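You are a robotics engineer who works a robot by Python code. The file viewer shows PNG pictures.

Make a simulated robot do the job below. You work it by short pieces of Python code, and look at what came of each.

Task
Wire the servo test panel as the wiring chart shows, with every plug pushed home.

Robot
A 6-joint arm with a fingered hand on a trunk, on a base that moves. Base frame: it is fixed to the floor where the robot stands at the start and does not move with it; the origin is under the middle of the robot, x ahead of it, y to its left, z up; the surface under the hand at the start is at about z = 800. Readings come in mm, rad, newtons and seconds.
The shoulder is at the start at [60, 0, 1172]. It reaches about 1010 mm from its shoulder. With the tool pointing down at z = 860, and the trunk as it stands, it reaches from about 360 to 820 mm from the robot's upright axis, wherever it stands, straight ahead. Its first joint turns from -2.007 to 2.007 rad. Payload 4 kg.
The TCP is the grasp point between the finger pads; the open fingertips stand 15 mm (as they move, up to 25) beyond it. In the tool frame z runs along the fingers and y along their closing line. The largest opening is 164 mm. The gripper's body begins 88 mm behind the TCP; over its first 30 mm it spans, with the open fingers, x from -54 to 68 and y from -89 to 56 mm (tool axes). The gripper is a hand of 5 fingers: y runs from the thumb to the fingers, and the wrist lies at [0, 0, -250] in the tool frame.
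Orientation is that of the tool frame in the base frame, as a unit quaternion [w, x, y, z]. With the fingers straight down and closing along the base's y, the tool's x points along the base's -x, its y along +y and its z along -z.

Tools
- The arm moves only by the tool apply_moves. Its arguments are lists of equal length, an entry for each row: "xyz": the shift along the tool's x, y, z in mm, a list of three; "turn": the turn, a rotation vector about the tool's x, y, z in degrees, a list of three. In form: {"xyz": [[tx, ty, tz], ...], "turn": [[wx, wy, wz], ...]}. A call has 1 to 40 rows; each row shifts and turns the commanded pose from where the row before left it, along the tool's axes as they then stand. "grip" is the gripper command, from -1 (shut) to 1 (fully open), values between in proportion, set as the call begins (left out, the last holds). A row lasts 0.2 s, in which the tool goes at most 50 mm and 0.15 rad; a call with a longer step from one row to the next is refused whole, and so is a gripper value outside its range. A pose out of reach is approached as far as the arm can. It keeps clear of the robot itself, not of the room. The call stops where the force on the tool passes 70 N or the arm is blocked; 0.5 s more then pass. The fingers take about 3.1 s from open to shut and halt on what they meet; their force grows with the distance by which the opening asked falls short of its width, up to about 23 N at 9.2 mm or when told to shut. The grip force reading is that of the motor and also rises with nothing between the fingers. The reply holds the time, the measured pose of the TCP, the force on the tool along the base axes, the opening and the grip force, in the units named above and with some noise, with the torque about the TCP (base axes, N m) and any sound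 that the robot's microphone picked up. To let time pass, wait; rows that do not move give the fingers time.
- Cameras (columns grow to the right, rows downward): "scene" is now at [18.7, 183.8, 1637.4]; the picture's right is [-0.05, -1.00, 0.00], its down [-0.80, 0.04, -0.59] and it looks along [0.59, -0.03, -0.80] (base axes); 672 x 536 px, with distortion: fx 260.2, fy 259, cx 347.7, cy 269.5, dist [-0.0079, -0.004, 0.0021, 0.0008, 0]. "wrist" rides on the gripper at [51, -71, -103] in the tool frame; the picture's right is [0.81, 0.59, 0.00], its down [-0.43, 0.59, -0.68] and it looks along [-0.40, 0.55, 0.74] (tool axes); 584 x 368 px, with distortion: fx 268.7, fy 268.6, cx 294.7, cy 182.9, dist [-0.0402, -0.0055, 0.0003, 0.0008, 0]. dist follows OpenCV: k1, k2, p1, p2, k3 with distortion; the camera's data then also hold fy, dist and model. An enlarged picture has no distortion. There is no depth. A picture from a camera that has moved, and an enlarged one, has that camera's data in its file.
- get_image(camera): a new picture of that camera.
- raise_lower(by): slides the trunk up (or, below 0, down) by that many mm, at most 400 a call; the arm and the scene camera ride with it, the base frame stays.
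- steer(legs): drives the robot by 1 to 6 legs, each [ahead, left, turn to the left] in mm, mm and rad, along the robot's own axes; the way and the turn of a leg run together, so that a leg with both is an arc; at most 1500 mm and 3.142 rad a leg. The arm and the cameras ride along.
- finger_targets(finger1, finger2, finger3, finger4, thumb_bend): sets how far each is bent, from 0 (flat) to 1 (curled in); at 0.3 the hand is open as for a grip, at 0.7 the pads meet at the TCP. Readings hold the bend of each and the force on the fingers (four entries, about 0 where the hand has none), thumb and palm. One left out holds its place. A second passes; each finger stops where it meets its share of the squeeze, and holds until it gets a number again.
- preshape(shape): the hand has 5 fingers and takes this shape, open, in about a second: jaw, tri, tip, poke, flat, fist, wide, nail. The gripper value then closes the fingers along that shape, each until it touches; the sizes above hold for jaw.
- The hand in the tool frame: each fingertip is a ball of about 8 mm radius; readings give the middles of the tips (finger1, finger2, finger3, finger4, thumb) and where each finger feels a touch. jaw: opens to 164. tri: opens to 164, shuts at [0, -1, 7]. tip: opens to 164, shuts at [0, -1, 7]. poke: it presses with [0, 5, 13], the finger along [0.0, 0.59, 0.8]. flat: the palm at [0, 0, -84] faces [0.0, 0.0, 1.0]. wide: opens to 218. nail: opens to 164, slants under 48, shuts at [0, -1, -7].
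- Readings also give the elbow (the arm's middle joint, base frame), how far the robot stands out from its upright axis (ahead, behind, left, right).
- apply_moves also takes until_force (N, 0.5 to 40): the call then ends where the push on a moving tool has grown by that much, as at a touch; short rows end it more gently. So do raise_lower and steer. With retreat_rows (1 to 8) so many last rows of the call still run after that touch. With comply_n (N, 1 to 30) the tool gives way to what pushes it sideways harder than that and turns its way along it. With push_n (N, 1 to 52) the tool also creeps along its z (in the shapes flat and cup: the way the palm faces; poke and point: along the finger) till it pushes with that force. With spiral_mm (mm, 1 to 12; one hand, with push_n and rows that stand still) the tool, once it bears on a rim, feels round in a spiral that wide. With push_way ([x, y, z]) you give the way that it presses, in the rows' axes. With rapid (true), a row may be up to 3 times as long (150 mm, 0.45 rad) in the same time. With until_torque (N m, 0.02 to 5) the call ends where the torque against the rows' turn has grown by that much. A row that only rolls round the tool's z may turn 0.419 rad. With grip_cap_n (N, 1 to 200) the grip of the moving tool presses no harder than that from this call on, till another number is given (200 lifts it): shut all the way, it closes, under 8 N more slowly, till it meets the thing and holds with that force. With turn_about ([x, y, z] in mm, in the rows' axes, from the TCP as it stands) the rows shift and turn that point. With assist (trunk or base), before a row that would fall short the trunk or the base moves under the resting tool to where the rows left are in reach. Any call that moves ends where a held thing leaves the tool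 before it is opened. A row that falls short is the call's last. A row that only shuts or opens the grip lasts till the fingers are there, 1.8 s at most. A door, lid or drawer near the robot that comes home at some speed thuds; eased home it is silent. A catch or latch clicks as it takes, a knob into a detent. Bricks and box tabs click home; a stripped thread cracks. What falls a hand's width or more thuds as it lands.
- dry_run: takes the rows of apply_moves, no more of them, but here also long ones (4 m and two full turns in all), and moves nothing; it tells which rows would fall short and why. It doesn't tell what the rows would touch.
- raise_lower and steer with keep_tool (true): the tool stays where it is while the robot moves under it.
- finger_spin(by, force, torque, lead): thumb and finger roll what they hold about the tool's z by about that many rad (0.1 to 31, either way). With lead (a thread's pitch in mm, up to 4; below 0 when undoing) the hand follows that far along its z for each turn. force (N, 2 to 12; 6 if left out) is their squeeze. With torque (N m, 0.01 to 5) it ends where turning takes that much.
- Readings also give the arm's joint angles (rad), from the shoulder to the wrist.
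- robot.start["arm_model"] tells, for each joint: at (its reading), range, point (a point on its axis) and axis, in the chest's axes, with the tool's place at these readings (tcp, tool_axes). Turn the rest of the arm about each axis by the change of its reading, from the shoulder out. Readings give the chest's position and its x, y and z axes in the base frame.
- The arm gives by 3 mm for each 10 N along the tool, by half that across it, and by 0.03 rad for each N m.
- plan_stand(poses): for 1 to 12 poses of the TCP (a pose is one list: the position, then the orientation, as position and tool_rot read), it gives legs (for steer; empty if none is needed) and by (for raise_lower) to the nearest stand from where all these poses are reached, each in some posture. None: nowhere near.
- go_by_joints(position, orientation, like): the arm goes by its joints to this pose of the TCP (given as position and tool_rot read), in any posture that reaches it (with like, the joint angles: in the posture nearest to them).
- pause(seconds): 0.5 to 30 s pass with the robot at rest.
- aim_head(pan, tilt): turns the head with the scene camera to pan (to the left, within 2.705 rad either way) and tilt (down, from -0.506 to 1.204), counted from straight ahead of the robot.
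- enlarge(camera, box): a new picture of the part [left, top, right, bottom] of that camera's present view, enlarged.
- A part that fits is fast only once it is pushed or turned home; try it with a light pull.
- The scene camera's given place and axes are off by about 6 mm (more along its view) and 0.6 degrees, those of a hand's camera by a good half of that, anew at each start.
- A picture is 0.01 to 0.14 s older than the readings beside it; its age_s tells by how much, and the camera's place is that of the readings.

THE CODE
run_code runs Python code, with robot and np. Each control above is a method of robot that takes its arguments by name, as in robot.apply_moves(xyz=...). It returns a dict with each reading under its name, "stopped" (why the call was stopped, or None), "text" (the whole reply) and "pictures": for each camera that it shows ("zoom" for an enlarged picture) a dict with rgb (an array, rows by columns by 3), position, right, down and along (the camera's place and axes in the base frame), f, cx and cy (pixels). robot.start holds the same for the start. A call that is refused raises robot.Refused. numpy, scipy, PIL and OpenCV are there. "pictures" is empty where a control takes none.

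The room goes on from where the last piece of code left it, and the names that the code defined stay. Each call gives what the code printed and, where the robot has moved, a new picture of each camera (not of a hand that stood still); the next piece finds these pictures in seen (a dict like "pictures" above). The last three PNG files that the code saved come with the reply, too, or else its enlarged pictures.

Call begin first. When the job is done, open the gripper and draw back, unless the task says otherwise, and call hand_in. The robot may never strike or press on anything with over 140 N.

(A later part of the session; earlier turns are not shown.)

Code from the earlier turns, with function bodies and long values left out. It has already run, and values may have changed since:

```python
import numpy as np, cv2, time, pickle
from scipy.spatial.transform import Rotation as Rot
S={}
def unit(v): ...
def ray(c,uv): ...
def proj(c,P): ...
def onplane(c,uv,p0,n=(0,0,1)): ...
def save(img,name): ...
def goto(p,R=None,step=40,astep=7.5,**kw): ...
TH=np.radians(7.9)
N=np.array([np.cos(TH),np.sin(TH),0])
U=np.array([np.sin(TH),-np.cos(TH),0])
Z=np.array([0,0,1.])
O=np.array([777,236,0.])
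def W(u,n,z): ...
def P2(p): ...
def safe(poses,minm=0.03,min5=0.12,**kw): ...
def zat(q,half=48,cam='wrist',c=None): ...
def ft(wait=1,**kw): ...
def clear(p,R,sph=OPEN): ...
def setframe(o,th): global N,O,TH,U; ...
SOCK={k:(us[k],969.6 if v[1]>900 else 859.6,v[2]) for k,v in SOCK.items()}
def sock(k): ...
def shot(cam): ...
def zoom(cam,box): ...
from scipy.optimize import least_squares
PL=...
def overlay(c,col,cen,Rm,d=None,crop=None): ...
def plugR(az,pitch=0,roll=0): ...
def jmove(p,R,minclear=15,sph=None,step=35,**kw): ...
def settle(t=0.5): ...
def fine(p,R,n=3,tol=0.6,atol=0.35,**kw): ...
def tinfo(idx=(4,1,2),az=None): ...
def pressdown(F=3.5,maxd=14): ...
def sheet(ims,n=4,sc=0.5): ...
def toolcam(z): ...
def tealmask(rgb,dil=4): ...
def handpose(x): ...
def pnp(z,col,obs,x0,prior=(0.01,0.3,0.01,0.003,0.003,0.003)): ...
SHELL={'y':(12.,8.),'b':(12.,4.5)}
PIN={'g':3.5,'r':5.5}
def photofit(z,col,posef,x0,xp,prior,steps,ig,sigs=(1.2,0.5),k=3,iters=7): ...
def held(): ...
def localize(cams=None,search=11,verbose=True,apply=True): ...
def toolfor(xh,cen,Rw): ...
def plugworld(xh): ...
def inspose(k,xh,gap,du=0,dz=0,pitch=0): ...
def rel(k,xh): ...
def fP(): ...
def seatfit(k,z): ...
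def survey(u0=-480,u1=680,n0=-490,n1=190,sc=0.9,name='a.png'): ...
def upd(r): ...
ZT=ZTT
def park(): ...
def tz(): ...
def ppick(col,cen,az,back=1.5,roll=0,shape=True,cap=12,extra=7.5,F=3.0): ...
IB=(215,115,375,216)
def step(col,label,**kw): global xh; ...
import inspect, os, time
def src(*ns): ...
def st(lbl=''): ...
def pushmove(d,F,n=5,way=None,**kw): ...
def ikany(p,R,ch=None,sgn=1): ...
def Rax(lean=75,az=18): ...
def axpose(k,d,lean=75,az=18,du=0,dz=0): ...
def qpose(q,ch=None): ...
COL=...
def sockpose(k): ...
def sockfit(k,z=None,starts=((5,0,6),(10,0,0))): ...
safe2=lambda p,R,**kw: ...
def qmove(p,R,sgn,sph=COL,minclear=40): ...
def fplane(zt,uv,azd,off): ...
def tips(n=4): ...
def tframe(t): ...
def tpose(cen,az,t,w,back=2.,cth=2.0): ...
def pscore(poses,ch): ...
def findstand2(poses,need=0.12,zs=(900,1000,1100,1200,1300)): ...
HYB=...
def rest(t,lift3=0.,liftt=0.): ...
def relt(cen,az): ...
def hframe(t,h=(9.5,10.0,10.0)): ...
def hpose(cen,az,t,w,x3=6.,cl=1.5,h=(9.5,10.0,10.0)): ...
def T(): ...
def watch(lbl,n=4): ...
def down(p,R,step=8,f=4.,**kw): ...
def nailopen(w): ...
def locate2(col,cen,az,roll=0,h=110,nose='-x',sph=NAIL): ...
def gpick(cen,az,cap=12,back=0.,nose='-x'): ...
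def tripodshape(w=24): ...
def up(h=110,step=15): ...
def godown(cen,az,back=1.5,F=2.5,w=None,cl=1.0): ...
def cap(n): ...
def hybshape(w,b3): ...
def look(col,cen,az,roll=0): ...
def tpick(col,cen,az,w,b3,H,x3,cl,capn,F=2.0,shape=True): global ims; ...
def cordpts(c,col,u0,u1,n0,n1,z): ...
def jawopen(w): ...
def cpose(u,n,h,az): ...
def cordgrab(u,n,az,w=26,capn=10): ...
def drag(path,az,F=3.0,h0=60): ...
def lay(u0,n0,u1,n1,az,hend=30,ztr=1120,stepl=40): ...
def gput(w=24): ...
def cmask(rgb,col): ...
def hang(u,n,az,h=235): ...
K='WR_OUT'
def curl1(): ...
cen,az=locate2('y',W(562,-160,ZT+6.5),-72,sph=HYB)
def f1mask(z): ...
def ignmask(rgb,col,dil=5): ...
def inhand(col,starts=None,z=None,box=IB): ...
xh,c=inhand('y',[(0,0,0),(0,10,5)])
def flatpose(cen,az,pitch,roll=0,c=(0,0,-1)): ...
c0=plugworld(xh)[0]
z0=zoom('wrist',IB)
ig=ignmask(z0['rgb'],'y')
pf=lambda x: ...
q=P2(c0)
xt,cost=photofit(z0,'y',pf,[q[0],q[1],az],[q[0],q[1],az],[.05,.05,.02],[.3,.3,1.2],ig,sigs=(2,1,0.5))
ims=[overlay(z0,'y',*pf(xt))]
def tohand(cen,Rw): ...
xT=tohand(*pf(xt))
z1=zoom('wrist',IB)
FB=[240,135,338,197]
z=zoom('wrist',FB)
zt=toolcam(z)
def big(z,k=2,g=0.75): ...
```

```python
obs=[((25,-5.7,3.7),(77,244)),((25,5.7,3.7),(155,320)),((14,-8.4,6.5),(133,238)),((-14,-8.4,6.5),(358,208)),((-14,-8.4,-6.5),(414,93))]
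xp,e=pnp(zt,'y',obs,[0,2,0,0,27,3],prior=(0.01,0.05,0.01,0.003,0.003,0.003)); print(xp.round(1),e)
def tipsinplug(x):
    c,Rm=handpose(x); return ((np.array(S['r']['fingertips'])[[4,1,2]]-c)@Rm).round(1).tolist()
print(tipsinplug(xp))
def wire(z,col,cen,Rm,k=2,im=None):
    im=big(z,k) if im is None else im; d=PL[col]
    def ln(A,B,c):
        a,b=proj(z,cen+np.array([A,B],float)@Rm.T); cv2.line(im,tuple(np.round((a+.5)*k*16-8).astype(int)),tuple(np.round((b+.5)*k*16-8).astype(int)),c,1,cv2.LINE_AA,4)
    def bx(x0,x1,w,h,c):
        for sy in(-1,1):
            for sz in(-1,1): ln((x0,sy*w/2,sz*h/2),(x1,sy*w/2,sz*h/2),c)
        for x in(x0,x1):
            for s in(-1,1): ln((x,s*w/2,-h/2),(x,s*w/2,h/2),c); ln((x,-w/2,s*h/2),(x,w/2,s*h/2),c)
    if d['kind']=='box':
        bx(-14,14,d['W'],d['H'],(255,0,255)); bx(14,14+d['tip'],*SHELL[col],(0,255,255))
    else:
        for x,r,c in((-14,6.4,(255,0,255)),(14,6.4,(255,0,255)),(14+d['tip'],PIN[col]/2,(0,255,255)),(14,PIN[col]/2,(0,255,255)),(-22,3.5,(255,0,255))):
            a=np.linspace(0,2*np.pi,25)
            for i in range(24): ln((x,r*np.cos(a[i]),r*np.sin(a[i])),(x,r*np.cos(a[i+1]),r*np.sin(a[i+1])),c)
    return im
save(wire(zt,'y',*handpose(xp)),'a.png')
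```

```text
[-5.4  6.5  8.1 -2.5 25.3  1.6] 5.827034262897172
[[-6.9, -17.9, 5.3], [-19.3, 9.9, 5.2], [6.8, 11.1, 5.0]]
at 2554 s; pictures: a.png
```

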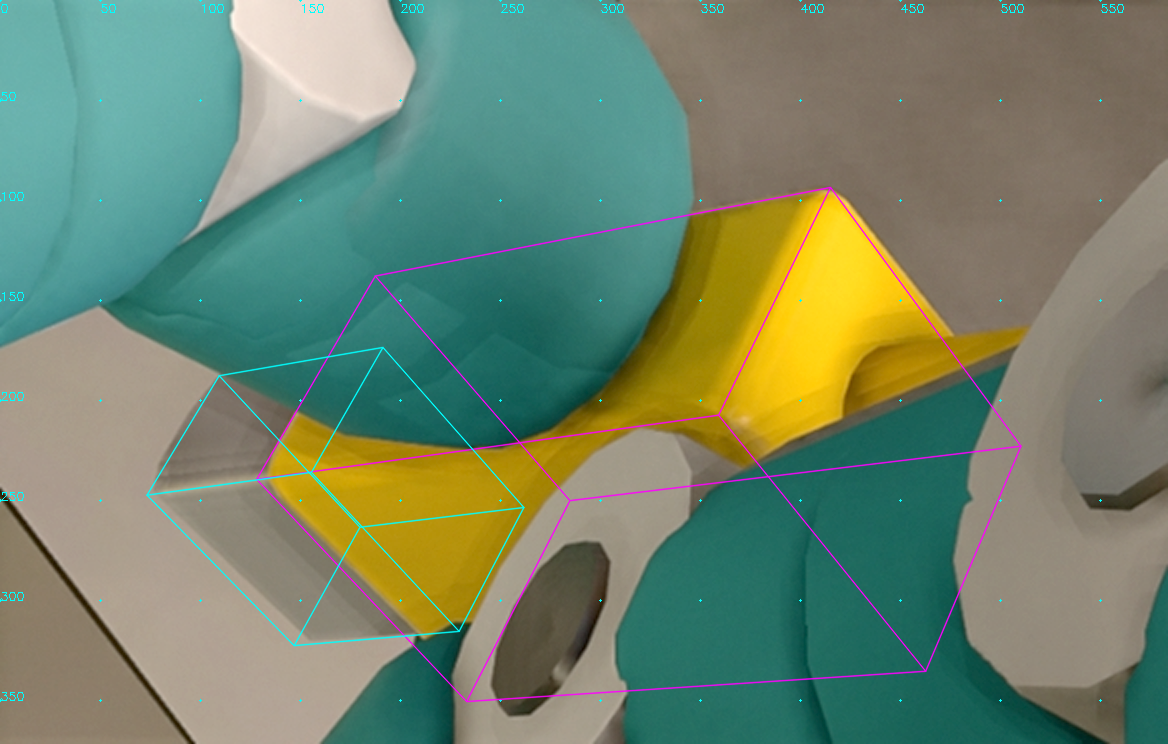

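```python
def sdf(col,P):
    d=PL[col]; P=np.atleast_2d(P); rr=np.hypot(P[:,1],P[:,2])
    def cyl(x0,x1,r):
        q=np.c_[np.abs(P[:,0]-(x0+x1)/2)-(x1-x0)/2,rr-r]; return np.linalg.norm(np.maximum(q,0),axis=1)+np.minimum(q.max(1),0)
    if d['kind']=='box':
        q=np.abs(P)-[13.2,d['W']/2-.8,d['H']/2-.8]; b=np.linalg.norm(np.maximum(q,0),axis=1)+np.minimum(q.max(1),0)-.8
    else: b=cyl(-13.2,13.2,5.6)-.8
    return np.minimum(b,cyl(-22,-13,3.5))
def medges(col,eye,ds=0.9):
    """sample points, tangents, weights of edges seen from eye (plug frame)"""
    d=PL[col]; P=[];Tn=[];Wt=[]
    def seg(A,B,w):
        A=np.array(A,float);B=np.array(B,float);L=np.linalg.norm(B-A); n=max(2,int(L/ds))
        for s in (np.arange(n)+.5)/n:
            if 0.9<s*L<L-0.9: P.append(A+(B-A)*s);Tn.append((B-A)/L);Wt.append(w)
    def box(c,h,ins,win,skip=None):
        for ax in range(3):
            i,j=[a for a in range(3) if a!=ax]
            for si in(-1,1):
                for sj in(-1,1):
                    if skip and ((i==0 and si==-1)): continue
                    vi=si*(eye[i]-c[i])>h[i]; vj=sj*(eye[j]-c[j])>h[j]
                    if not(vi or vj): continue
                    A=np.array(c,float);A[i]+=si*(h[i]-ins);A[j]+=sj*(h[j]-ins);B=A.copy();A[ax]-=h[ax];B[ax]+=h[ax]
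                    if skip and i==0: A[0]-=0.25;B[0]-=0.25
                    seg(A,B,win if(vi and vj) else 1.)
    ph=np.arctan2(eye[2],eye[1]); de=np.hypot(eye[1],eye[2])
    def cyl(x0,x1,r,ins,caps,w=1.):
        da=np.arccos(r/de)
        for a in(ph-da,ph+da): seg((x0,r*np.cos(a),r*np.sin(a)),(x1,r*np.cos(a),r*np.sin(a)),w)
        for xx,sg in caps:
            vis=sg*(eye[0]-xx)>0; r2=r-ins
            for a in np.arange(0,2*np.pi,ds/r):
                near=np.cos(a-ph)>0.2; far=np.cos(a-ph)<-0.2
                if near or(far and vis): P.append(np.array([xx-sg*ins,r2*np.cos(a),r2*np.sin(a)]));Tn.append(np.array([0,-np.sin(a),np.cos(a)]));Wt.append(w*(0.45 if near and vis else 1.))
    if d['kind']=='box':
        hb=np.array([14,d['W']/2,d['H']/2]); box(np.zeros(3),hb,0.25,0.5); nb=len(P)
        w,h=SHELL[col]; box(np.array([14+d['tip']/2,0,0]),np.array([d['tip']/2,w/2,h/2]),0.15,0.6,skip=True)
    else:
        cyl(-14,14,6.4,0.3,[(-14,-1),(14,1)]); nb=len(P); cyl(14,14+d['tip']-1.,PIN[col]/2,0,[]); cyl(14+d['tip']-1,14+d['tip']-.9,PIN[col]/2,0.45,[(14+d['tip'],1)])
    cyl(-22,-14,3.5,0.3,[],0.6)
    P=np.array(P);Tn=np.array(Tn);Wt=np.array(Wt); D=eye-P; D/=np.linalg.norm(D,axis=1,keepdims=True)
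    ok=np.ones(len(P),bool)
    for s in np.arange(2.5,40,1.0): ok&=sdf(col,P+D*s)>-0.45
    return P[ok],Tn[ok],Wt[ok]
def edgemaps(rgb,ppm,sig):
    f=np.log(rgb.astype(np.float32)/255+0.04); Lm=f.mean(2); ch=np.dstack([Lm*1.0,(f[...,0]-f[...,2])*0.5,(f[...,1]-f[...,0])*0.6])
    s=sig*ppm; b=cv2.GaussianBlur(ch,(0,0),s); gx=cv2.Sobel(b,cv2.CV_32F,1,0,ksize=3)/8*s*2.5; gy=cv2.Sobel(b,cv2.CV_32F,0,1,ksize=3)/8*s*2.5
    Tm=np.dstack([(gx*gx).sum(2),(gx*gy).sum(2),(gy*gy).sum(2)]); return Tm
def fit3(z,col,posef,x0,sd,extra=None,ig=None,seed=0,iters=(14,12,10),npop=140):
    from scipy.ndimage import maximum_filter
    rng=np.random.default_rng(seed); x0=np.array(x0,float); sd=np.array(sd,float); cen,Rm=posef(x0); ppm=z['f']/((cen-z['position'])@z['along'])
    H,Wd=z['rgb'].shape[:2]; ig=np.zeros((H,Wd),np.float32) if ig is None else ig.astype(np.float32)
    M=cmask(z['rgb'],col).astype(np.float32); Cm=np.c_[z['right'],z['down'],z['along']]
    op=cv2.morphologyEx((M>.5).astype(np.uint8),cv2.MORPH_OPEN,cv2.getStructuringElement(cv2.MORPH_ELLIPSE,(int(4.2*ppm)|1,)*2))
    ys,xs=np.nonzero(op); uv0=proj(z,cen); k=np.hypot(xs-uv0[0],ys-uv0[1])<20*ppm; ys,xs=ys[k],xs[k]
    sel=rng.choice(len(xs),min(60,len(xs)),replace=False) if len(xs) else []; rays=np.atleast_2d(ray(z,np.c_[xs[sel],ys[sel]])) if len(xs)>1 else None
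    mu=x0.copy(); C=np.diag(sd**2); ts=np.arange(-24,24.1,2.)
    for sig,its in zip((0.9,0.45,0.22),iters):
        Tm=edgemaps(z['rgb'],ppm,sig); A=np.dstack([Tm,ig]); cen,Rm=posef(mu); P,Tn,Wt=medges(col,Rm.T@(z['position']-cen))
        def cost(x):
            cen,Rm=posef(x); Q=(cen+P@Rm.T-z['position'])@Cm; D=Tn@Rm.T@Cm
            u=z['f']*Q[:,0]/Q[:,2]+z['cx']; v=z['f']*Q[:,1]/Q[:,2]+z['cy']; tx=D[:,0]-Q[:,0]*D[:,2]/Q[:,2]; ty=D[:,1]-Q[:,1]*D[:,2]/Q[:,2]; tl=np.hypot(tx,ty)+1e-9; tx/=tl; ty/=tl
            s=cv2.remap(A,u.astype(np.float32)[None],v.astype(np.float32)[None],cv2.INTER_LINEAR,borderValue=(0,0,0,1))[0]
            rn=s[:,0]*ty*ty-2*s[:,1]*tx*ty+s[:,2]*tx*tx; rt=s[:,0]+s[:,2]-rn; r=np.sqrt(np.maximum(rn-2.5*rt,0)); sc=r/(r+0.16)
            c=-((sc-0.3)*(1-s[:,3])*Wt*np.minimum(tl*1.3,1)).sum()
            if rays is not None:
                e=Rm.T@(z['position']-cen); dd=rays@Rm; t0=-(dd@e); X=e+dd[:,None,:]*(t0[:,None]+ts)[:,:,None]
                c+=np.clip(sdf(col,X.reshape(-1,3)).reshape(len(dd),-1).min(1)-0.5,0,2).sum()*0.25
            return c+0.5*(((x-x0)/sd)**2).sum()*0.7+(extra(x) if extra else 0)
        for it in range(its):
            X=rng.multivariate_normal(mu,C,npop); X[0]=mu; cs=np.array([cost(x) for x in X]); o=np.argsort(cs)[:npop//6]; w=np.log(len(o)+.5)-np.log(np.arange(1,len(o)+1)); w/=w.sum()
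            d=X[o]-mu; C=0.45*C+0.55*(d.T*w)@d+np.diag((sd*0.01)**2); mu=mu+w@d
        C=C*2+np.diag((sd*0.08)**2)
    return mu,cost(mu)
def tact(col,t=None,r=(5.7,5.9,6.1)):
    t=(np.array(S['r']['fingertips']) if t is None else t)[[4,1,2]]; f=np.array(S['r']['finger forces'])[[4,1,2]]>0.7
    def e(x):
        c,Rm=handpose(x); d=(sdf(col,(t-c)@Rm)-r)/[0.7,1.1,0.7]; d=np.where(f,d,np.minimum(d,0)); return (d*d).sum()*0.6
    return e
def handfit(col,x0,sd=(3,1.5,2,5,4,4),z=None,n=2,box=None):
    z=z or zoom('wrist',box or [232,125,352,201]); S['f1m']=f1mask(z) if S['r']['bend'][0]>0.8 else None; ig=ignmask(z['rgb'],col,7); S['f1m']=None; zt=toolcam(z)
    sd=np.array(sd,float)
    if PL[col]['kind']=='cyl': sd[5]=0.01
    res=sorted([fit3(zt,col,handpose,x0,sd,tact(col),ig,seed=s) for s in range(n)],key=lambda r:r[1]); x=res[0][0]
    S['ov']=wire(zt,col,*handpose(x),k=1); S['zin']=zt; S['alts']=res; return x,res[0][1]
t0=time.time(); x,c=handfit('y',[0,2.5,1,0,27,3],n=3); print(time.time()-t0)
for a in S['alts']: print(a[0].round(1),round(a[1],1))
print(tipsinplug(x)); save(wire(S['zin'],'y',*handpose(x)),'a.png')
```

```text
13.00731110572815
[-2.1  2.9  2.4 -1.7 27.7  2.1] -20.8
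[-2.1  2.8  2.4 -1.7 27.7  2. ] -20.6
[-2.1  2.8  2.3 -1.6 27.8  2.1] -20.6
[[-1.9, -14.2, 1.4], [-14.0, 13.7, 0.7], [12.2, 14.6, 1.5]]
at 2554 s; pictures: a.png
```

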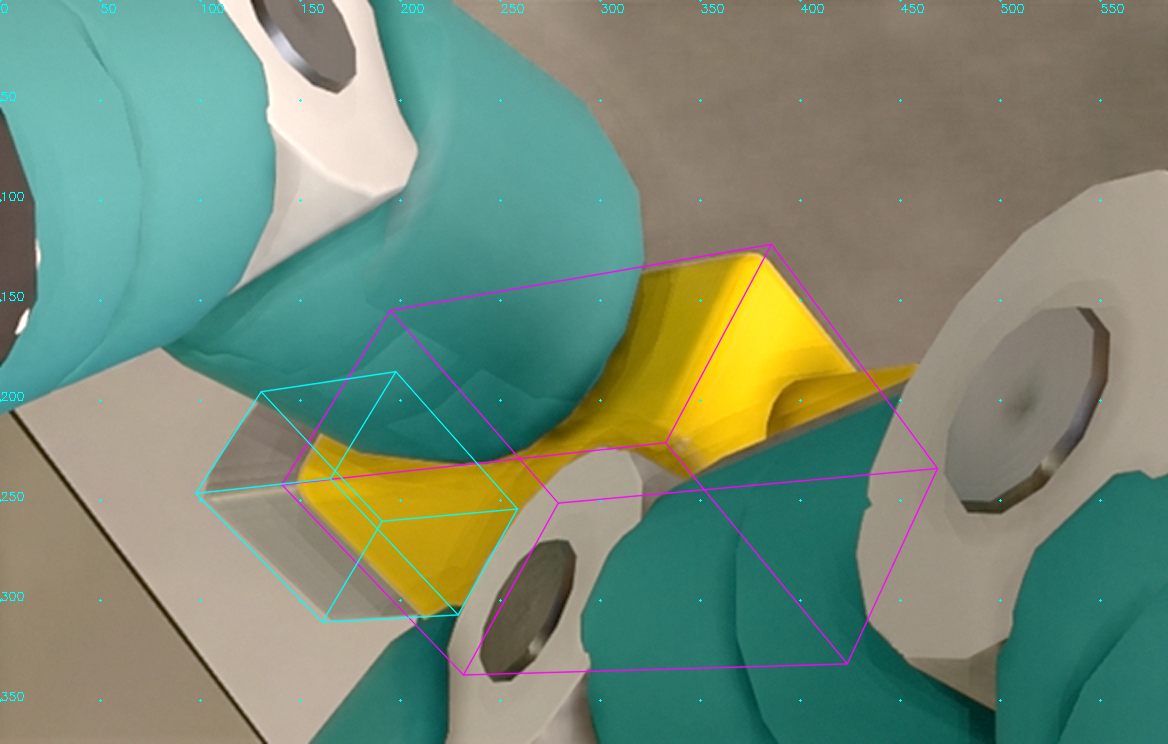

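```python
xh=x
def sockwire(z,k,im,kk=1):
    col=SOCK[k][2]; c=sock(k)
    if PL[col]['kind']=='box': w,h=SHELL[col]; Q=[c+U*a*(w/2+.3)+Z*b*(h/2+.3) for a,b in((-1,-1),(1,-1),(1,1),(-1,1))]
    else: Q=[c+(U*np.cos(a)+Z*np.sin(a))*(PIN[col]/2+.3) for a in np.linspace(0,2*np.pi,20)]
    cv2.polylines(im,[np.round((proj(z,Q)+.5)*kk*16-8).astype(np.int32)],True,(255,60,60),1,cv2.LINE_AA,4); return im
def view(k=1,box=None):
    z=zoom('wrist',box or [222,128,332,197]); im=wire(z,SOCK[K][2],*plugworld(xh),k=k); return sockwire(z,K,im,k)
def approach(K,gap=6):
    global xh
    col=SOCK[K][2]
    p,R=inspose(K,xh,45); h=max(p[2],S['p'][2])
    if S['p'][2]<p[2]: up(min(60,p[2]-S['p'][2]),10)
    jmove(p,R,sph=HYB,step=15,minclear=2); settle(0.8); localize()
    x,c=handfit(col,xh,sd=(1.5,1,1.5,3,3,3)); print('refit',x.round(1),round(c,1),tinfo()); xh=x
    p,R=inspose(K,xh,15); safe([(p,R)],step=6); settle(0.8); localize()
    p,R=inspose(K,xh,gap); print(fine(p,R)); st('at')
approach('WR_OUT'); save(view(2),'a.png')
```

```text
loc ['GRIP_IN'] du,dn,dz,dth [ 1.459 -1.642 -0.03   0.   ] sd [2.5  1.79 0.68] res 0.0
refit [-2.2  2.5  2.3 -1.5 28.  -0.2] -19.2 4:[-0.3, -12.4, -0.4] z859.4 f6.2 d[0.6, 6.4, 1.4] | 1:[9.0, 16.8, -4.7] z857.4 f3.5 d[0.9, -5.8, 0.7] | 2:[-14.3, 17.1, 6.3] z858.5 f2.8 d[0.3, -6.6, -0.8]
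no frames
(np.float64(1.3749863755665288), np.float64(0.18513414899346903))
at rel [-0.91  0.36 -6.99] F(u,z,n) [-0.2  0.1 -0.3] ff [0.0, 4.2, 3.0, 0.1, 7.2, 0.0] lean 28.2
at 2566 s; pictures: scene, wrist, a.png
```

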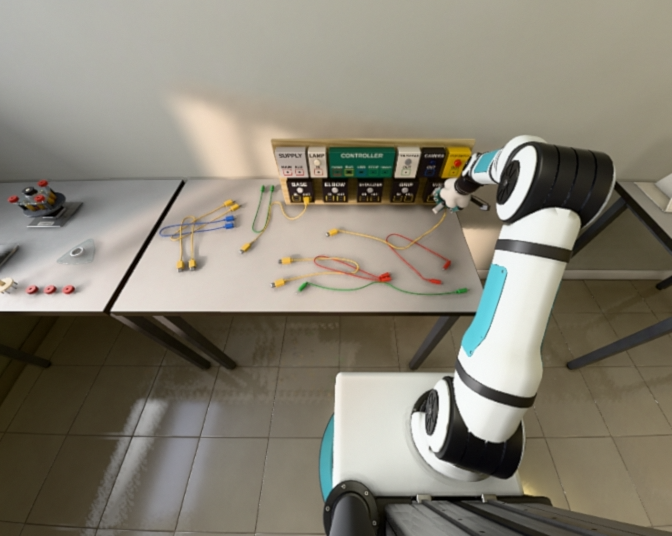

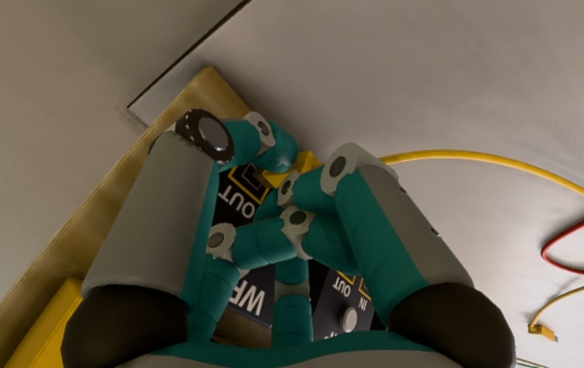

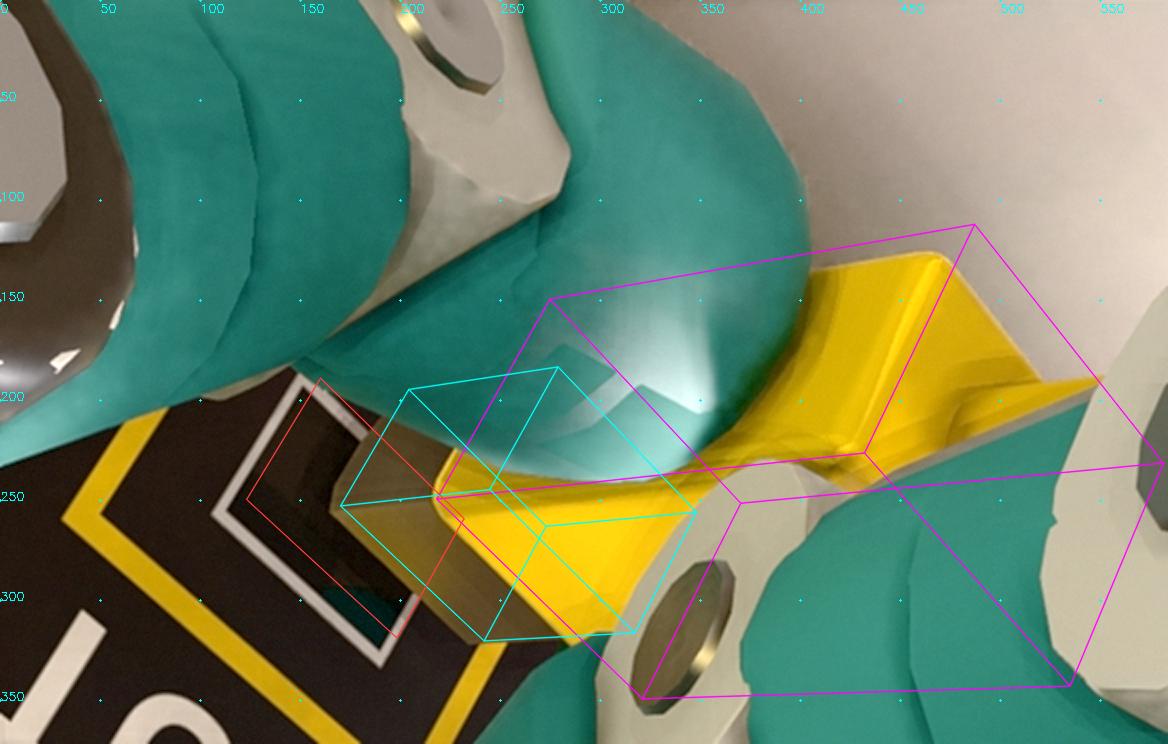

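```python
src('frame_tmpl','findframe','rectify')
z=zoom('wrist',[200,130,320,206])
def rect(z,k,half=20,s=12):
    g=np.arange(-half*s,half*s+1)/s; Uu,Zz=np.meshgrid(g,-g); Pw=sock(k)+Uu.reshape(-1,1)*U+Zz.reshape(-1,1)*Z; uv=proj(z,Pw).astype(np.float32)
    return uv[:,0].reshape(Uu.shape),uv[:,1].reshape(Uu.shape),Uu,Zz
mx,my,Uu,Zz=rect(z,K); im=cv2.remap(np.ascontiguousarray(z['rgb']),mx,my,cv2.INTER_CUBIC)
for g in range(-20,21,5):
    cv2.line(im,(int((g+20)*12),0),(int((g+20)*12),480),(0,255,255) if g==0 else (0,90,90),1); cv2.line(im,(0,int((g+20)*12)),(480,int((g+20)*12)),(0,255,255) if g==0 else (0,90,90),1)
save(cv2.resize(im,None,fx=1.6,fy=1.6,interpolation=cv2.INTER_CUBIC),'a.png')
```

```text
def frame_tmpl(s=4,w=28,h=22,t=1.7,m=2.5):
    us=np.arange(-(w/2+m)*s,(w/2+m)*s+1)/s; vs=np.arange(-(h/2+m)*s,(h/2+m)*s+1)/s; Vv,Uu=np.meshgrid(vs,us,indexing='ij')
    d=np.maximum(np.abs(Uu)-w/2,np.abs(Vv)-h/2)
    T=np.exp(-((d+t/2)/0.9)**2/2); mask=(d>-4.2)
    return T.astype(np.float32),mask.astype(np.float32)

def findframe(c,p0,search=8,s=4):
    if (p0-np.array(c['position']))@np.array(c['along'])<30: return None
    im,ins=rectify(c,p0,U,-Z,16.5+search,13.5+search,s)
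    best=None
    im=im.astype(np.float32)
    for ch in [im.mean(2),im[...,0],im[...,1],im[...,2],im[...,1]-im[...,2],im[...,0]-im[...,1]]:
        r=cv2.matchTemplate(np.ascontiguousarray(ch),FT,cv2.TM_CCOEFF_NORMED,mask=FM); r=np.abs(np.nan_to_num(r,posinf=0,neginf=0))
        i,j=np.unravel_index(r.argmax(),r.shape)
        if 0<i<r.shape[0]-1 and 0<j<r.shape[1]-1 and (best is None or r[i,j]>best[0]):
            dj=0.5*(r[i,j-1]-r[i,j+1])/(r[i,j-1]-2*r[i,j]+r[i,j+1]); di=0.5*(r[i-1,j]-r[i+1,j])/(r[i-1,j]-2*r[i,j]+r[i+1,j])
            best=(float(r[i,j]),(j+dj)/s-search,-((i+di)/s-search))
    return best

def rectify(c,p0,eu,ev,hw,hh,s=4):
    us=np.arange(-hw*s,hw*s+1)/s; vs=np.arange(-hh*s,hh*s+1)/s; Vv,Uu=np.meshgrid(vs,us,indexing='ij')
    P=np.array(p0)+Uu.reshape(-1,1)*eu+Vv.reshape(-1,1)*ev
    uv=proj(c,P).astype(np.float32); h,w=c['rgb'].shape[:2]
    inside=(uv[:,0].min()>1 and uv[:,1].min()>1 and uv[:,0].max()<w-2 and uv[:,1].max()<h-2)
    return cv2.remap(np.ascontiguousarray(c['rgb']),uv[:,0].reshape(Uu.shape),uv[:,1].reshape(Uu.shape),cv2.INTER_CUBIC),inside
at 2566 s; pictures: a.png
```

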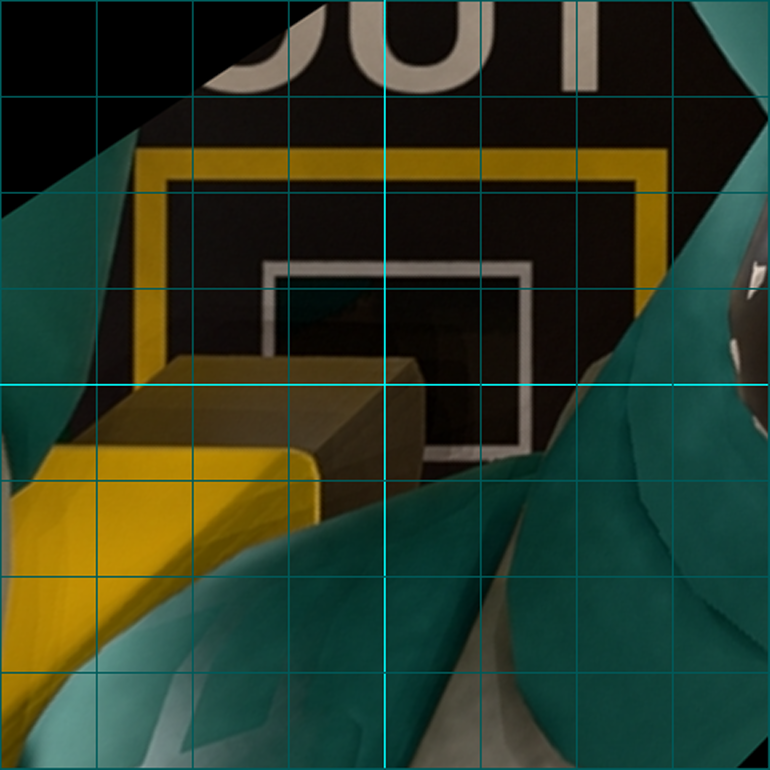

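```python
def holefit(z,k,apply=True,half=20,s=6,srch=4):
    col=SOCK[k][2]; mx,my,Uu,Zz=rect(z,k,half,s); rm=lambda A:cv2.remap(np.ascontiguousarray(A),mx,my,cv2.INTER_LINEAR)
    H,Wd=z['rgb'].shape[:2]; occ=np.zeros((H,Wd),np.uint8)
    # what hides the face: held plug, thumb, finger 3, finger 4
    if S.get('holding',True):
        cen,Rm=plugworld(xh); d=PL[col]; pts=np.array([[a,b*(d['W']/2+1),c*(d['H']/2+1)] for a in(-22,15) for b in(-1,1) for c in(-1,1)]+[[15+d['tip'],b*7,c*5] for b in(-1,1) for c in(-1,1)],float)
        cv2.fillConvexPoly(occ,cv2.convexHull(np.round(proj(z,cen+pts@Rm.T)).astype(np.int32)),1)
    h=cv2.cvtColor(z['rgb'].astype(np.float32)/255,cv2.COLOR_RGB2HSV)
    teal=cv2.morphologyEx((tealmask(z['rgb'])>0).astype(np.uint8),cv2.MORPH_OPEN,np.ones((9,9),np.uint8))
    if not 195<SOCK[k][0]<380 or SOCK[k][1]<900: occ|=cv2.dilate(teal,np.ones((15,15),np.uint8))
    ok=(rm(occ.astype(np.float32))<0.1)&(mx>1)&(mx<Wd-2)&(my>1)&(my<H-2)
    f=np.log(rm(z['rgb']).astype(np.float32)/255+0.05); ch=np.dstack([f.mean(2),(f[...,0]-f[...,2])*.5,(f[...,1]-f[...,0])*.6]); b=cv2.GaussianBlur(ch,(0,0),0.22*s)
    gx=np.sqrt((cv2.Sobel(b,cv2.CV_32F,1,0)**2).sum(2)); gy=np.sqrt((cv2.Sobel(b,cv2.CV_32F,0,1)**2).sum(2)); sat=lambda r:r/(r+0.35)
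    Ex=(sat(np.maximum(gx-2*gy,0))-0.15)*ok; Ey=(sat(np.maximum(gy-2*gx,0))-0.15)*ok
    px=np.array([[sx*a,v] for sx in(-1,1) for a in(13.9,12.3) for v in np.arange(-9,9.1,.5)]); py=np.array([[u,sy*a] for sy in(-1,1) for a in(11.,9.4) for u in np.arange(-12,12.1,.5)])
    def sc(du,dz):
        g=lambda E,P:cv2.remap(E.astype(np.float32),((P[:,0]+du+half)*s).astype(np.float32)[None],((half-P[:,1]-dz)*s).astype(np.float32)[None],cv2.INTER_LINEAR)[0].sum()
        return g(Ex,px),g(Ey,py)
    gr=np.arange(-srch,srch+.01,0.1); du=dz=0.
    for it in range(2):
        vz=np.array([sc(du,d)[1] for d in gr]); dz=gr[vz.argmax()]; vu=np.array([sc(d,dz)[0] for d in gr]); du=gr[vu.argmax()]
    e=sock(k)-z['position']; su,sz=(e@U)/(e@N),(e@Z)/(e@N)     # apparent = true - slope*dn
    dn=-(dz*sz/0.6**2)/(sz*sz/0.6**2+1/1.5**2); tu=du+su*dn; tz=dz+sz*dn
    print(f'hole apparent {du:.1f},{dz:.1f} score {vu.max():.0f},{vz.max():.0f} -> du {tu:.1f} dn {dn:.1f} dz {tz:.1f}')
    good=vu.max()>6 and vz.max()>8
    if apply and good: setframe(O+U*tu+N*dn+Z*tz*0,TH); S['dzs']=tz
    return good
def rview(k=None,half=16,s=14,z=None):
    k=k or K; z=z or zoom('wrist',[205,128,325,204]); mx,my,Uu,Zz=rect(z,k,half,s); im=cv2.remap(big(z,1),mx,my,cv2.INTER_CUBIC); col=SOCK[k][2]; d=PL[col]
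    to=lambda Pw:np.round((np.c_[(Pw-sock(k))@U+half,half-(Pw-sock(k))@Z]*s)*16).astype(np.int32)
    cen,Rm=plugworld(xh); a=np.linspace(0,2*np.pi,24)
    Q=np.array([[14+d['tip'],p*SHELL[col][0]/2,q*SHELL[col][1]/2] for p,q in((-1,-1),(1,-1),(1,1),(-1,1))]) if d['kind']=='box' else np.c_[a*0+14+d['tip'],PIN[col]/2*np.cos(a),PIN[col]/2*np.sin(a)]
    Pw=cen+Q@Rm.T; cv2.polylines(im,[to(onplane(z,proj(z,Pw),sock(k),N))],True,(0,255,255),1,cv2.LINE_AA,4); cv2.polylines(im,[to(Pw)],True,(255,60,60),1,cv2.LINE_AA,4)
    return im
def align(gap=3,refit=True):
    global xh
    if refit: x,c=handfit(SOCK[K][2],xh,sd=(1.5,1,1.5,3,3,3),n=1); print('refit',x.round(1),round(c,1)); xh=x
    holefit(zoom('wrist',[200,130,320,206]),K)
    p,R=inspose(K,xh,gap,dz=S.get('dzs',0)); e=fine(p,R,n=4,tol=0.45); st('aligned')
align(3); save(np.hstack([rview(),cv2.resize(view(1),(712,449))]),'a.png')
```

```text
refit [-2.4  3.1  2.9 -2.4 28.  -2.1] -19.8
hole apparent 0.9,1.3 score 28,70 -> du 0.0 dn 1.6 dz 0.5
aligned rel [ 0.38  0.82 -2.3 ] F(u,z,n) [-0.1  0.  -0.2] ff [0.1, 4.0, 2.9, 0.0, 6.9, 0.1] lean 28.0
at 2571 s; pictures: scene, wrist, a.png
```

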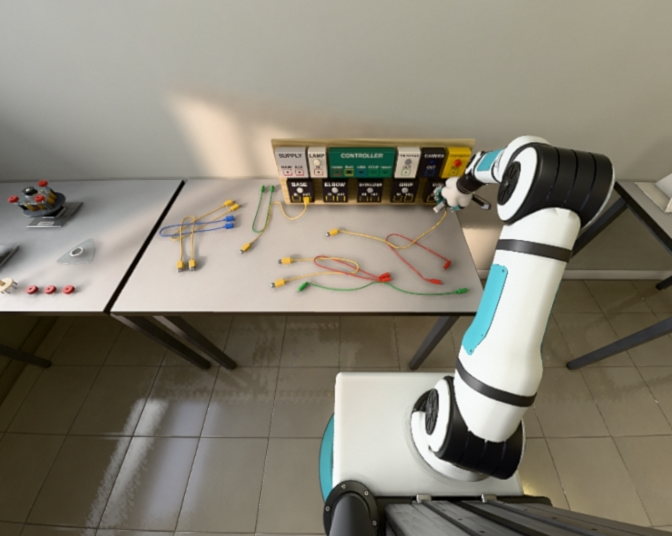

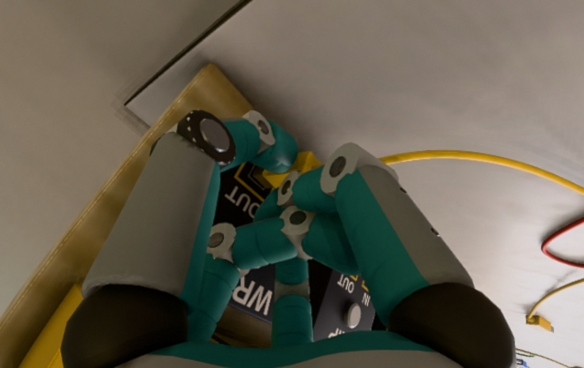

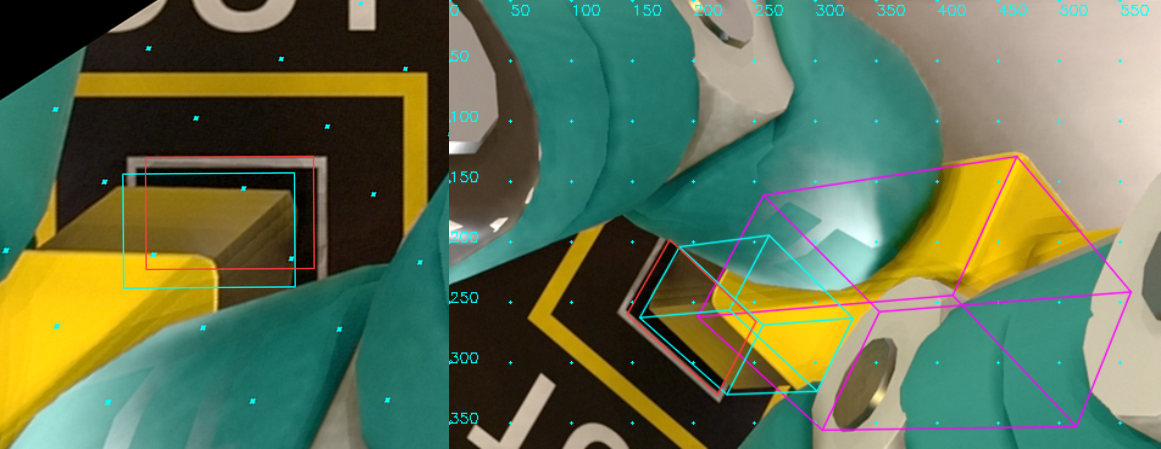

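```python
ims=[]
r=goto(S['p']+N*9,step=1.0,until_force=3.0); print(r['stopped']); st('adv'); ims.append(rview())
for i in range(2):
    r=pushmove(Z*0,6,5); st('push6'); ims.append(rview())
print(tinfo()); save(np.hstack(ims),'a.png')
```

```text
stopped in row 8: the force on the tool changed by as much as was asked; the commanded pose now lies on the row's line, as far along as the tool got
adv rel [0.3  2.21 1.77] F(u,z,n) [-0.9 -0.2  0.1] ff [0.1, 4.3, 3.4, 0.0, 7.2, 0.1] lean 28.0
push6 rel [0.74 0.76 5.1 ] F(u,z,n) [-0.2 -0.8 -3.6] ff [0.1, 4.5, 4.4, 0.0, 7.2, 0.1] lean 27.9
push6 rel [0.   0.06 5.29] F(u,z,n) [-0.   0.4 -5.4] ff [0.0, 4.2, 6.0, 0.0, 7.5, 0.0] lean 27.9
4:[-0.9, -11.1, 0.0] z861.4 f7.5 d[0.4, 5.1, 0.6] | 1:[10.2, 16.7, -4.9] z860.9 f4.2 d[-1.2, -5.6, 1.1] | 2:[-13.2, 16.9, 5.7] z862.5 f6.0 d[0.1, -6.1, -0.7]
at 2577 s; pictures: scene, wrist, a.png
```

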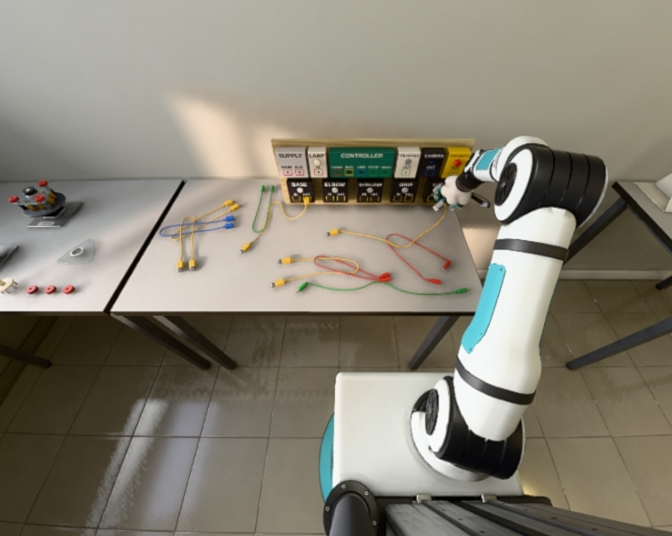

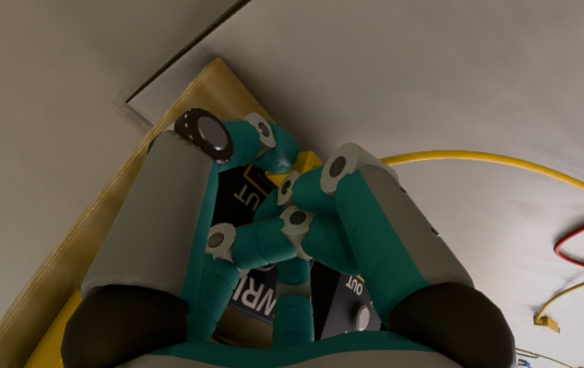

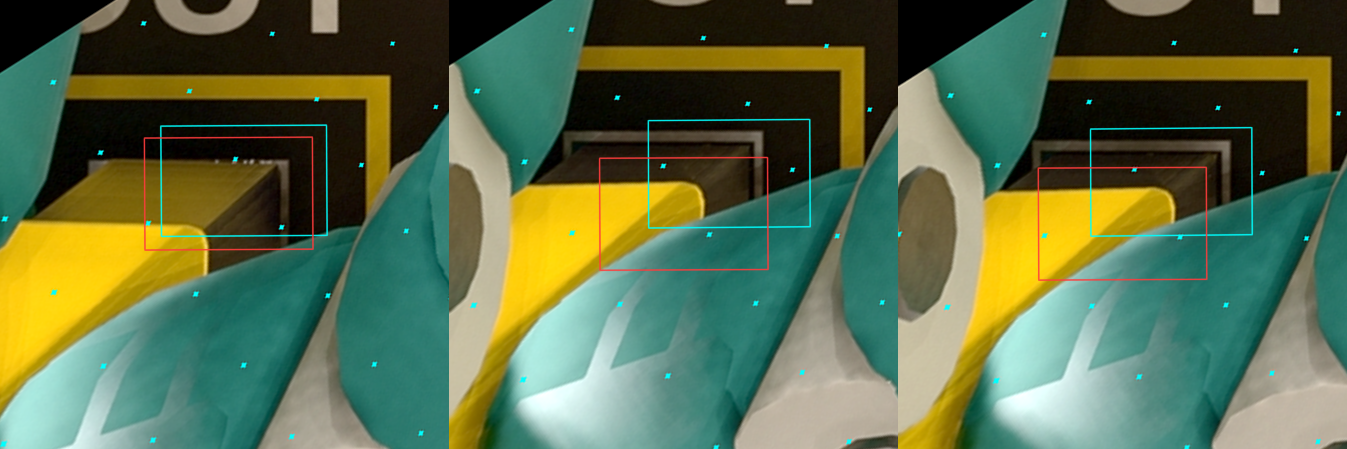

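```python
ims=[]
for F_ in (9,12):
    r=pushmove(Z*0,F_,6); st(f'push{F_}'); ims.append(rview()); print('   ',tinfo())
save(np.hstack(ims),'a.png')
```

```text
push9 rel [-0.68  3.08  6.78] F(u,z,n) [ 0.1  0.4 -9.7] ff [0.0, 4.4, 8.2, 0.0, 7.6, 0.1] lean 27.9
    4:[-0.9, -11.1, 0.0] z864.4 f7.6 d[0.4, 4.4, 0.3] | 1:[10.9, 17.6, -5.4] z864.0 f4.4 d[0.1, -6.3, 1.7] | 2:[-11.9, 18.6, 6.3] z864.4 f8.2 d[-17.6, 12.4, -12.5]
push12 rel [-0.74  2.46  6.6 ] F(u,z,n) [  1.5   1.  -10.5] ff [0.0, 4.5, 7.9, 0.0, 7.6, 0.0] lean 27.9
    4:[0.1, -10.4, -1.0] z864.2 f7.6 d[0.1, 4.3, -0.3] | 1:[10.9, 17.6, -5.4] z863.4 f4.5 d[0.2, -7.2, 1.6] | 2:[-10.9, 17.9, 5.6] z863.9 f7.9 d[-18.5, 13.1, -12.6]
at 2581 s; pictures: scene, wrist, a.png
```

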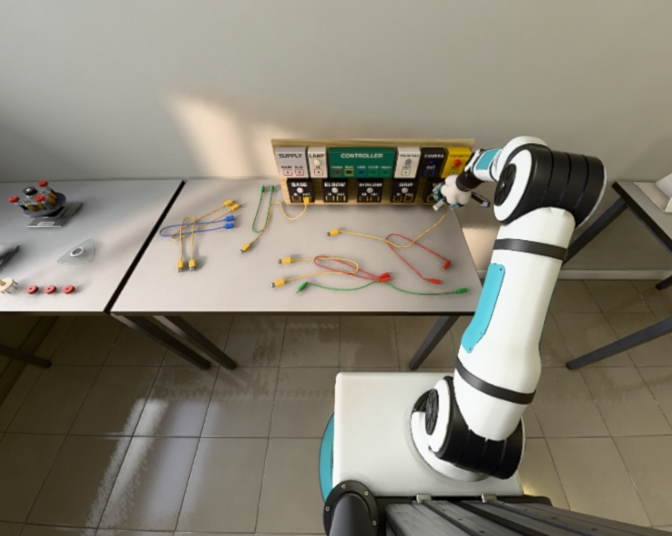

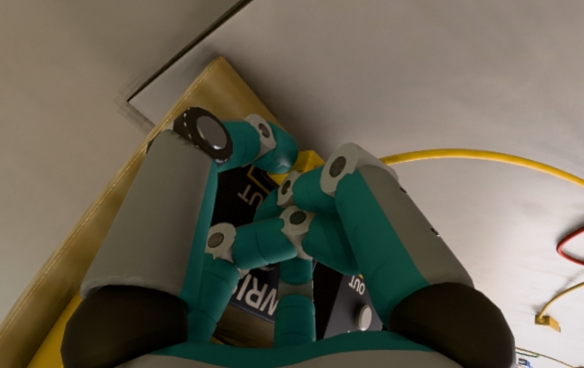

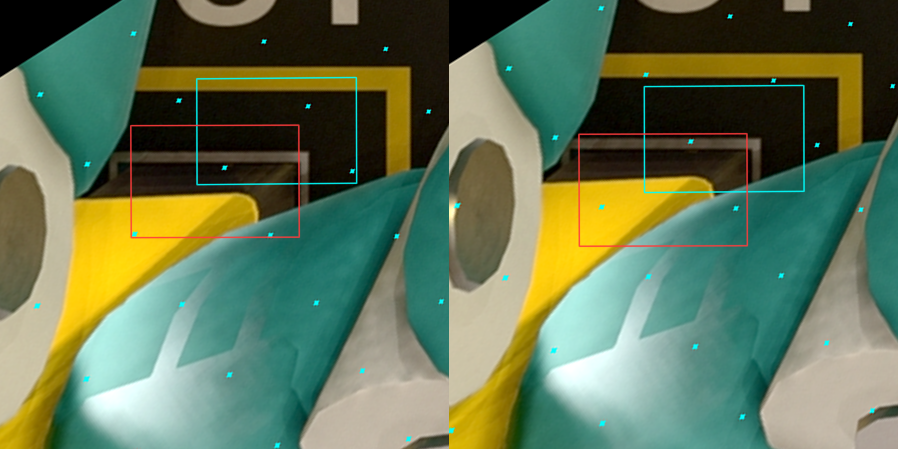

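```python
def ease(fmax=1.5,n=8):
    for i in range(n):
        f=fP()
        if abs(f[2])<fmax and abs(f[0])<1.5 and abs(f[1])<1.5: break
        d=np.clip(f*0.22,-1.2,1.2); d=np.where(np.abs(f)>1.0,np.sign(d)*np.maximum(np.abs(d),0.6),0); goto(S['p']+U*d[0]+Z*d[1]+N*d[2]); settle(0.6)
    print('eased',fP(),S['r']['finger forces'])
def release():
    ease(2.0); ft(thumb_bend=0.55,wait=0.8); print('thumb open',fP(),tinfo())
    goto(S['p']-U*4-N*1.5,step=1.5); settle(); print('left',fP(),tinfo())
    if max(S['r']['finger forces'])>1.5: goto(S['p']-U*3,step=1.5); settle(); print('left',fP(),tinfo())
    d=unit(Z-N*0.5); p1=S['p']+d*30
    for k in range(3):
        r=goto(p1,step=4,until_force=2.5)
        if not r['stopped']: break
        print(r['stopped'],fP(),S['r']['finger forces'])
        if np.abs(fP()).max()>2: raise Exception('snag')
    goto(S['p']+Z*25-N*25,step=10); settle()
release()
S['holding']=False; z=zat(sock(K)-N*18,50); save(z['rgb'],'a.png')
```

```text
eased [-0.9 -0.5 -1. ] [0.0, 3.5, 4.4, 0.1, 5.1, 0.0]
thumb open [-0.8  0.1 -0.3] 4:[0.1, -36.8, 2.7] z859.3 f0.0 dNone | 1:[10.9, 17.6, -5.4] z862.0 f0.1 dNone | 2:[-11.2, 18.3, 6.0] z862.4 f0.8 d[-0.2, -6.3, 0.0]
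left [-0.2 -0.1 -0.2] 4:[-0.9, -39.2, 6.8] z855.9 f0.0 dNone | 1:[10.9, 17.6, -5.4] z861.7 f0.1 dNone | 2:[-11.9, 18.5, 6.3] z862.2 f0.0 dNone
at 2593 s; pictures: scene, wrist, a.png
```

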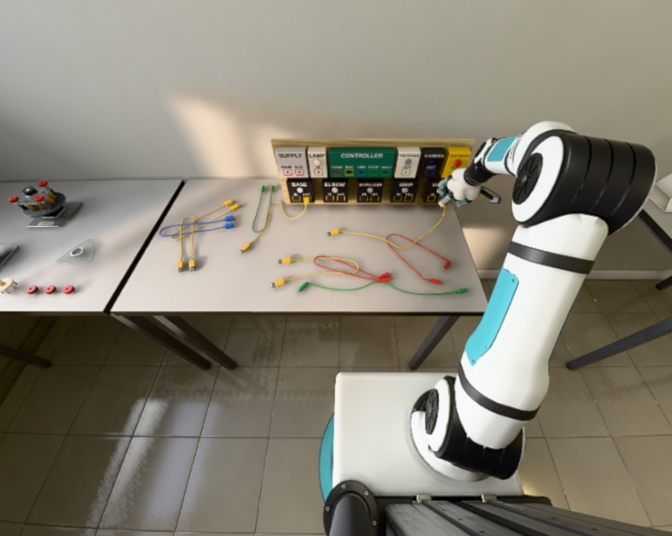

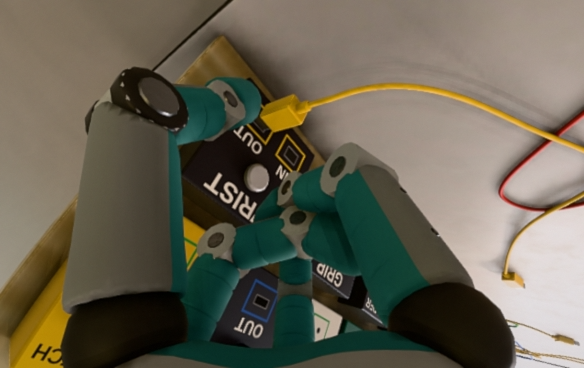

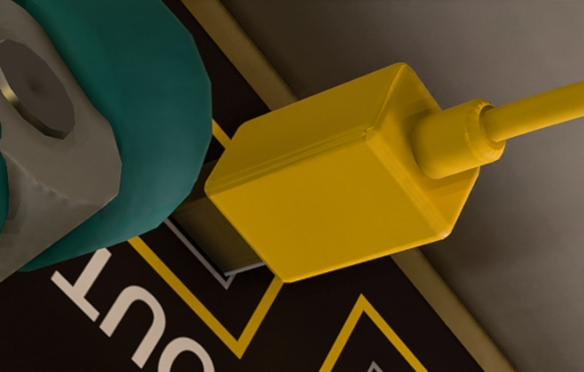

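```python
def seatfit(k,d0=8,z=None,half=50):
    col=SOCK[k][2]; z=z or zat(sock(k)-N*16,half); S['holding']=False
    holefit(z,k); S['f1m']=f1mask(z) if S['r']['bend'][0]>0.8 else None; ig=ignmask(z['rgb'],col,7); S['f1m']=None
    if 195<SOCK[k][0]<380 and SOCK[k][1]>900: ig=None
    x,c=fit3(z,col,sockpose(k),[d0,0,1,0,0,S.get('dzs',0)],[4,2,2.5,0.7 if PL[col]['kind']=='box' else .01,.4,.4],None,ig,iters=(10,8,6),npop=100)
    S['ov']=wire(z,col,*sockpose(k)(x),k=1); print('seat',x.round(1),round(c,1),'of',PL[col]['tip']); return x
xs=seatfit(K,6); ims=[S['ov']]
def toaxial(k,lean=75,az=18):
    u=SOCK[k][0]; p=W(u,-215,max(S['p'][2],SOCK[k][1]+75)); 
    goto(np.r_[S['p'][:2],p[2]],step=15); safe([(p,S['R'])],step=20); settle(); jawopen(28)
    p,R=axpose(k,130,lean,az,dz=70); qmove(p,R,-1,minclear=25); settle()
toaxial(K); print(S['r']['joint angles'])
gap=12-xs[0]; p,R=axpose(K,gap+38,75,18); print('clear',clear(p,R,COL),[round(v,1) for v in (P2(p+COL[:,:3]@R.T)[:,2]-COL[:,3]-ZT)])
goto(p+Z*35-N*5,R,step=12); settle(0.8); localize(); ims.append(shot('wrist')['rgb']); sheet(ims,2,1.0)
```

```text
hole apparent -1.6,-0.4 score 30,46 -> du -1.4 dn -0.4 dz -0.1
seat [ 3.1 -0.2  3.4  0.1 -0.2 -0.6] -51.0 of 12.0
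[0.414, 0.377, 0.0, 2.279, -0.529, -0.871, -1.642]
clear 16.639283401352216 [np.float64(58.1), np.float64(32.1), np.float64(32.1), np.float64(58.1), np.float64(74.1), np.float64(77.8), np.float64(18.4), np.float64(18.4), np.float64(77.8), np.float64(114.5), np.float64(37.3), np.float64(32.9), np.float64(68.9), np.float64(68.4)]
no frames
at 2611 s; pictures: scene, wrist, a.png
```

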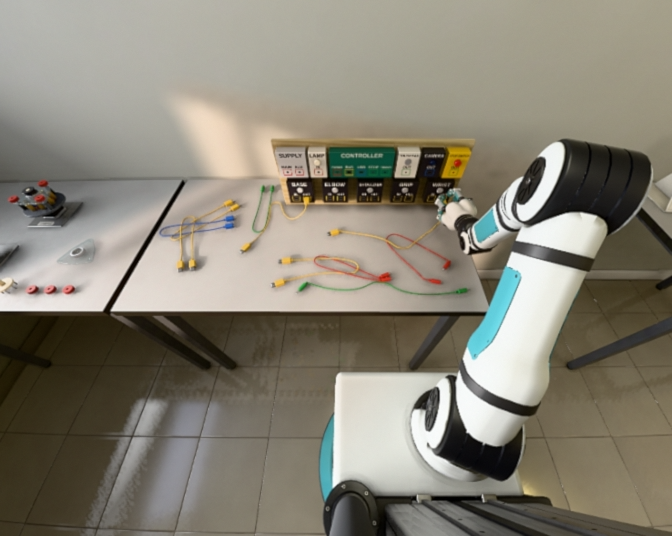

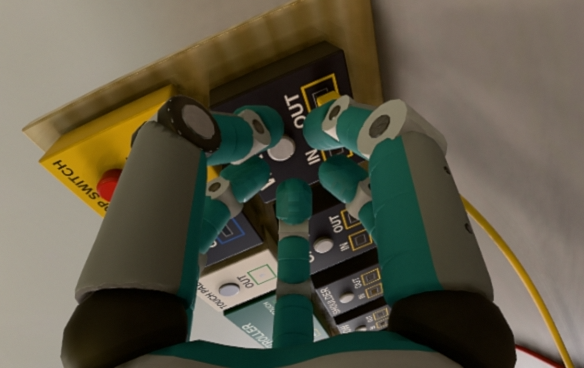

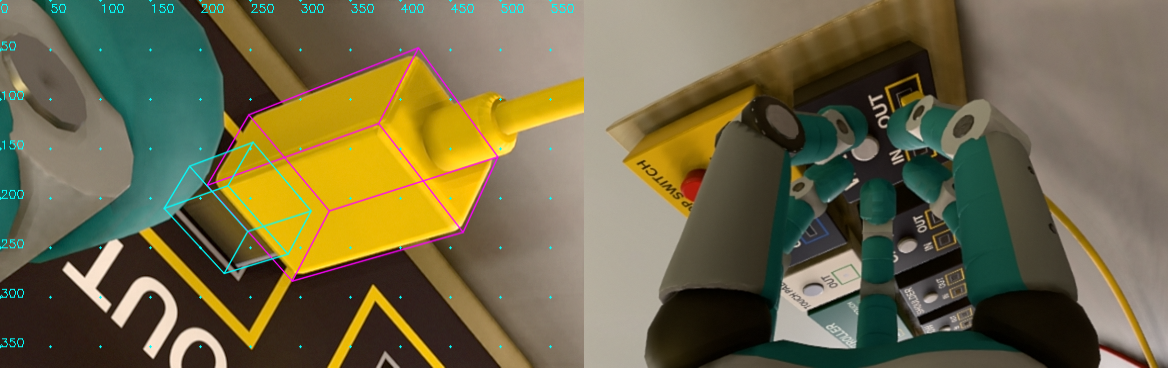

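```python
ims=[]; AB=[235,85,385,180]
p,R=axpose(K,gap+38,75,18,dz=-2.5)
goto(p+Z*14,R,step=4); settle(); ims.append(zoom('wrist',AB)['rgb'])
goto(p,R,step=3); print(fine(p,R),fP(),S['r']['finger forces']); ims.append(zoom('wrist',AB)['rgb'])
sheet(ims,2,1.0)
```

```text
(np.float64(0.5980886507029696), np.float64(0.2580565132635778)) [-0.1 -0.1  0.1] [0.0, 0.0, 0.1, 0.0, 0.1, 0.1]
at 2616 s; pictures: scene, wrist, a.png
```

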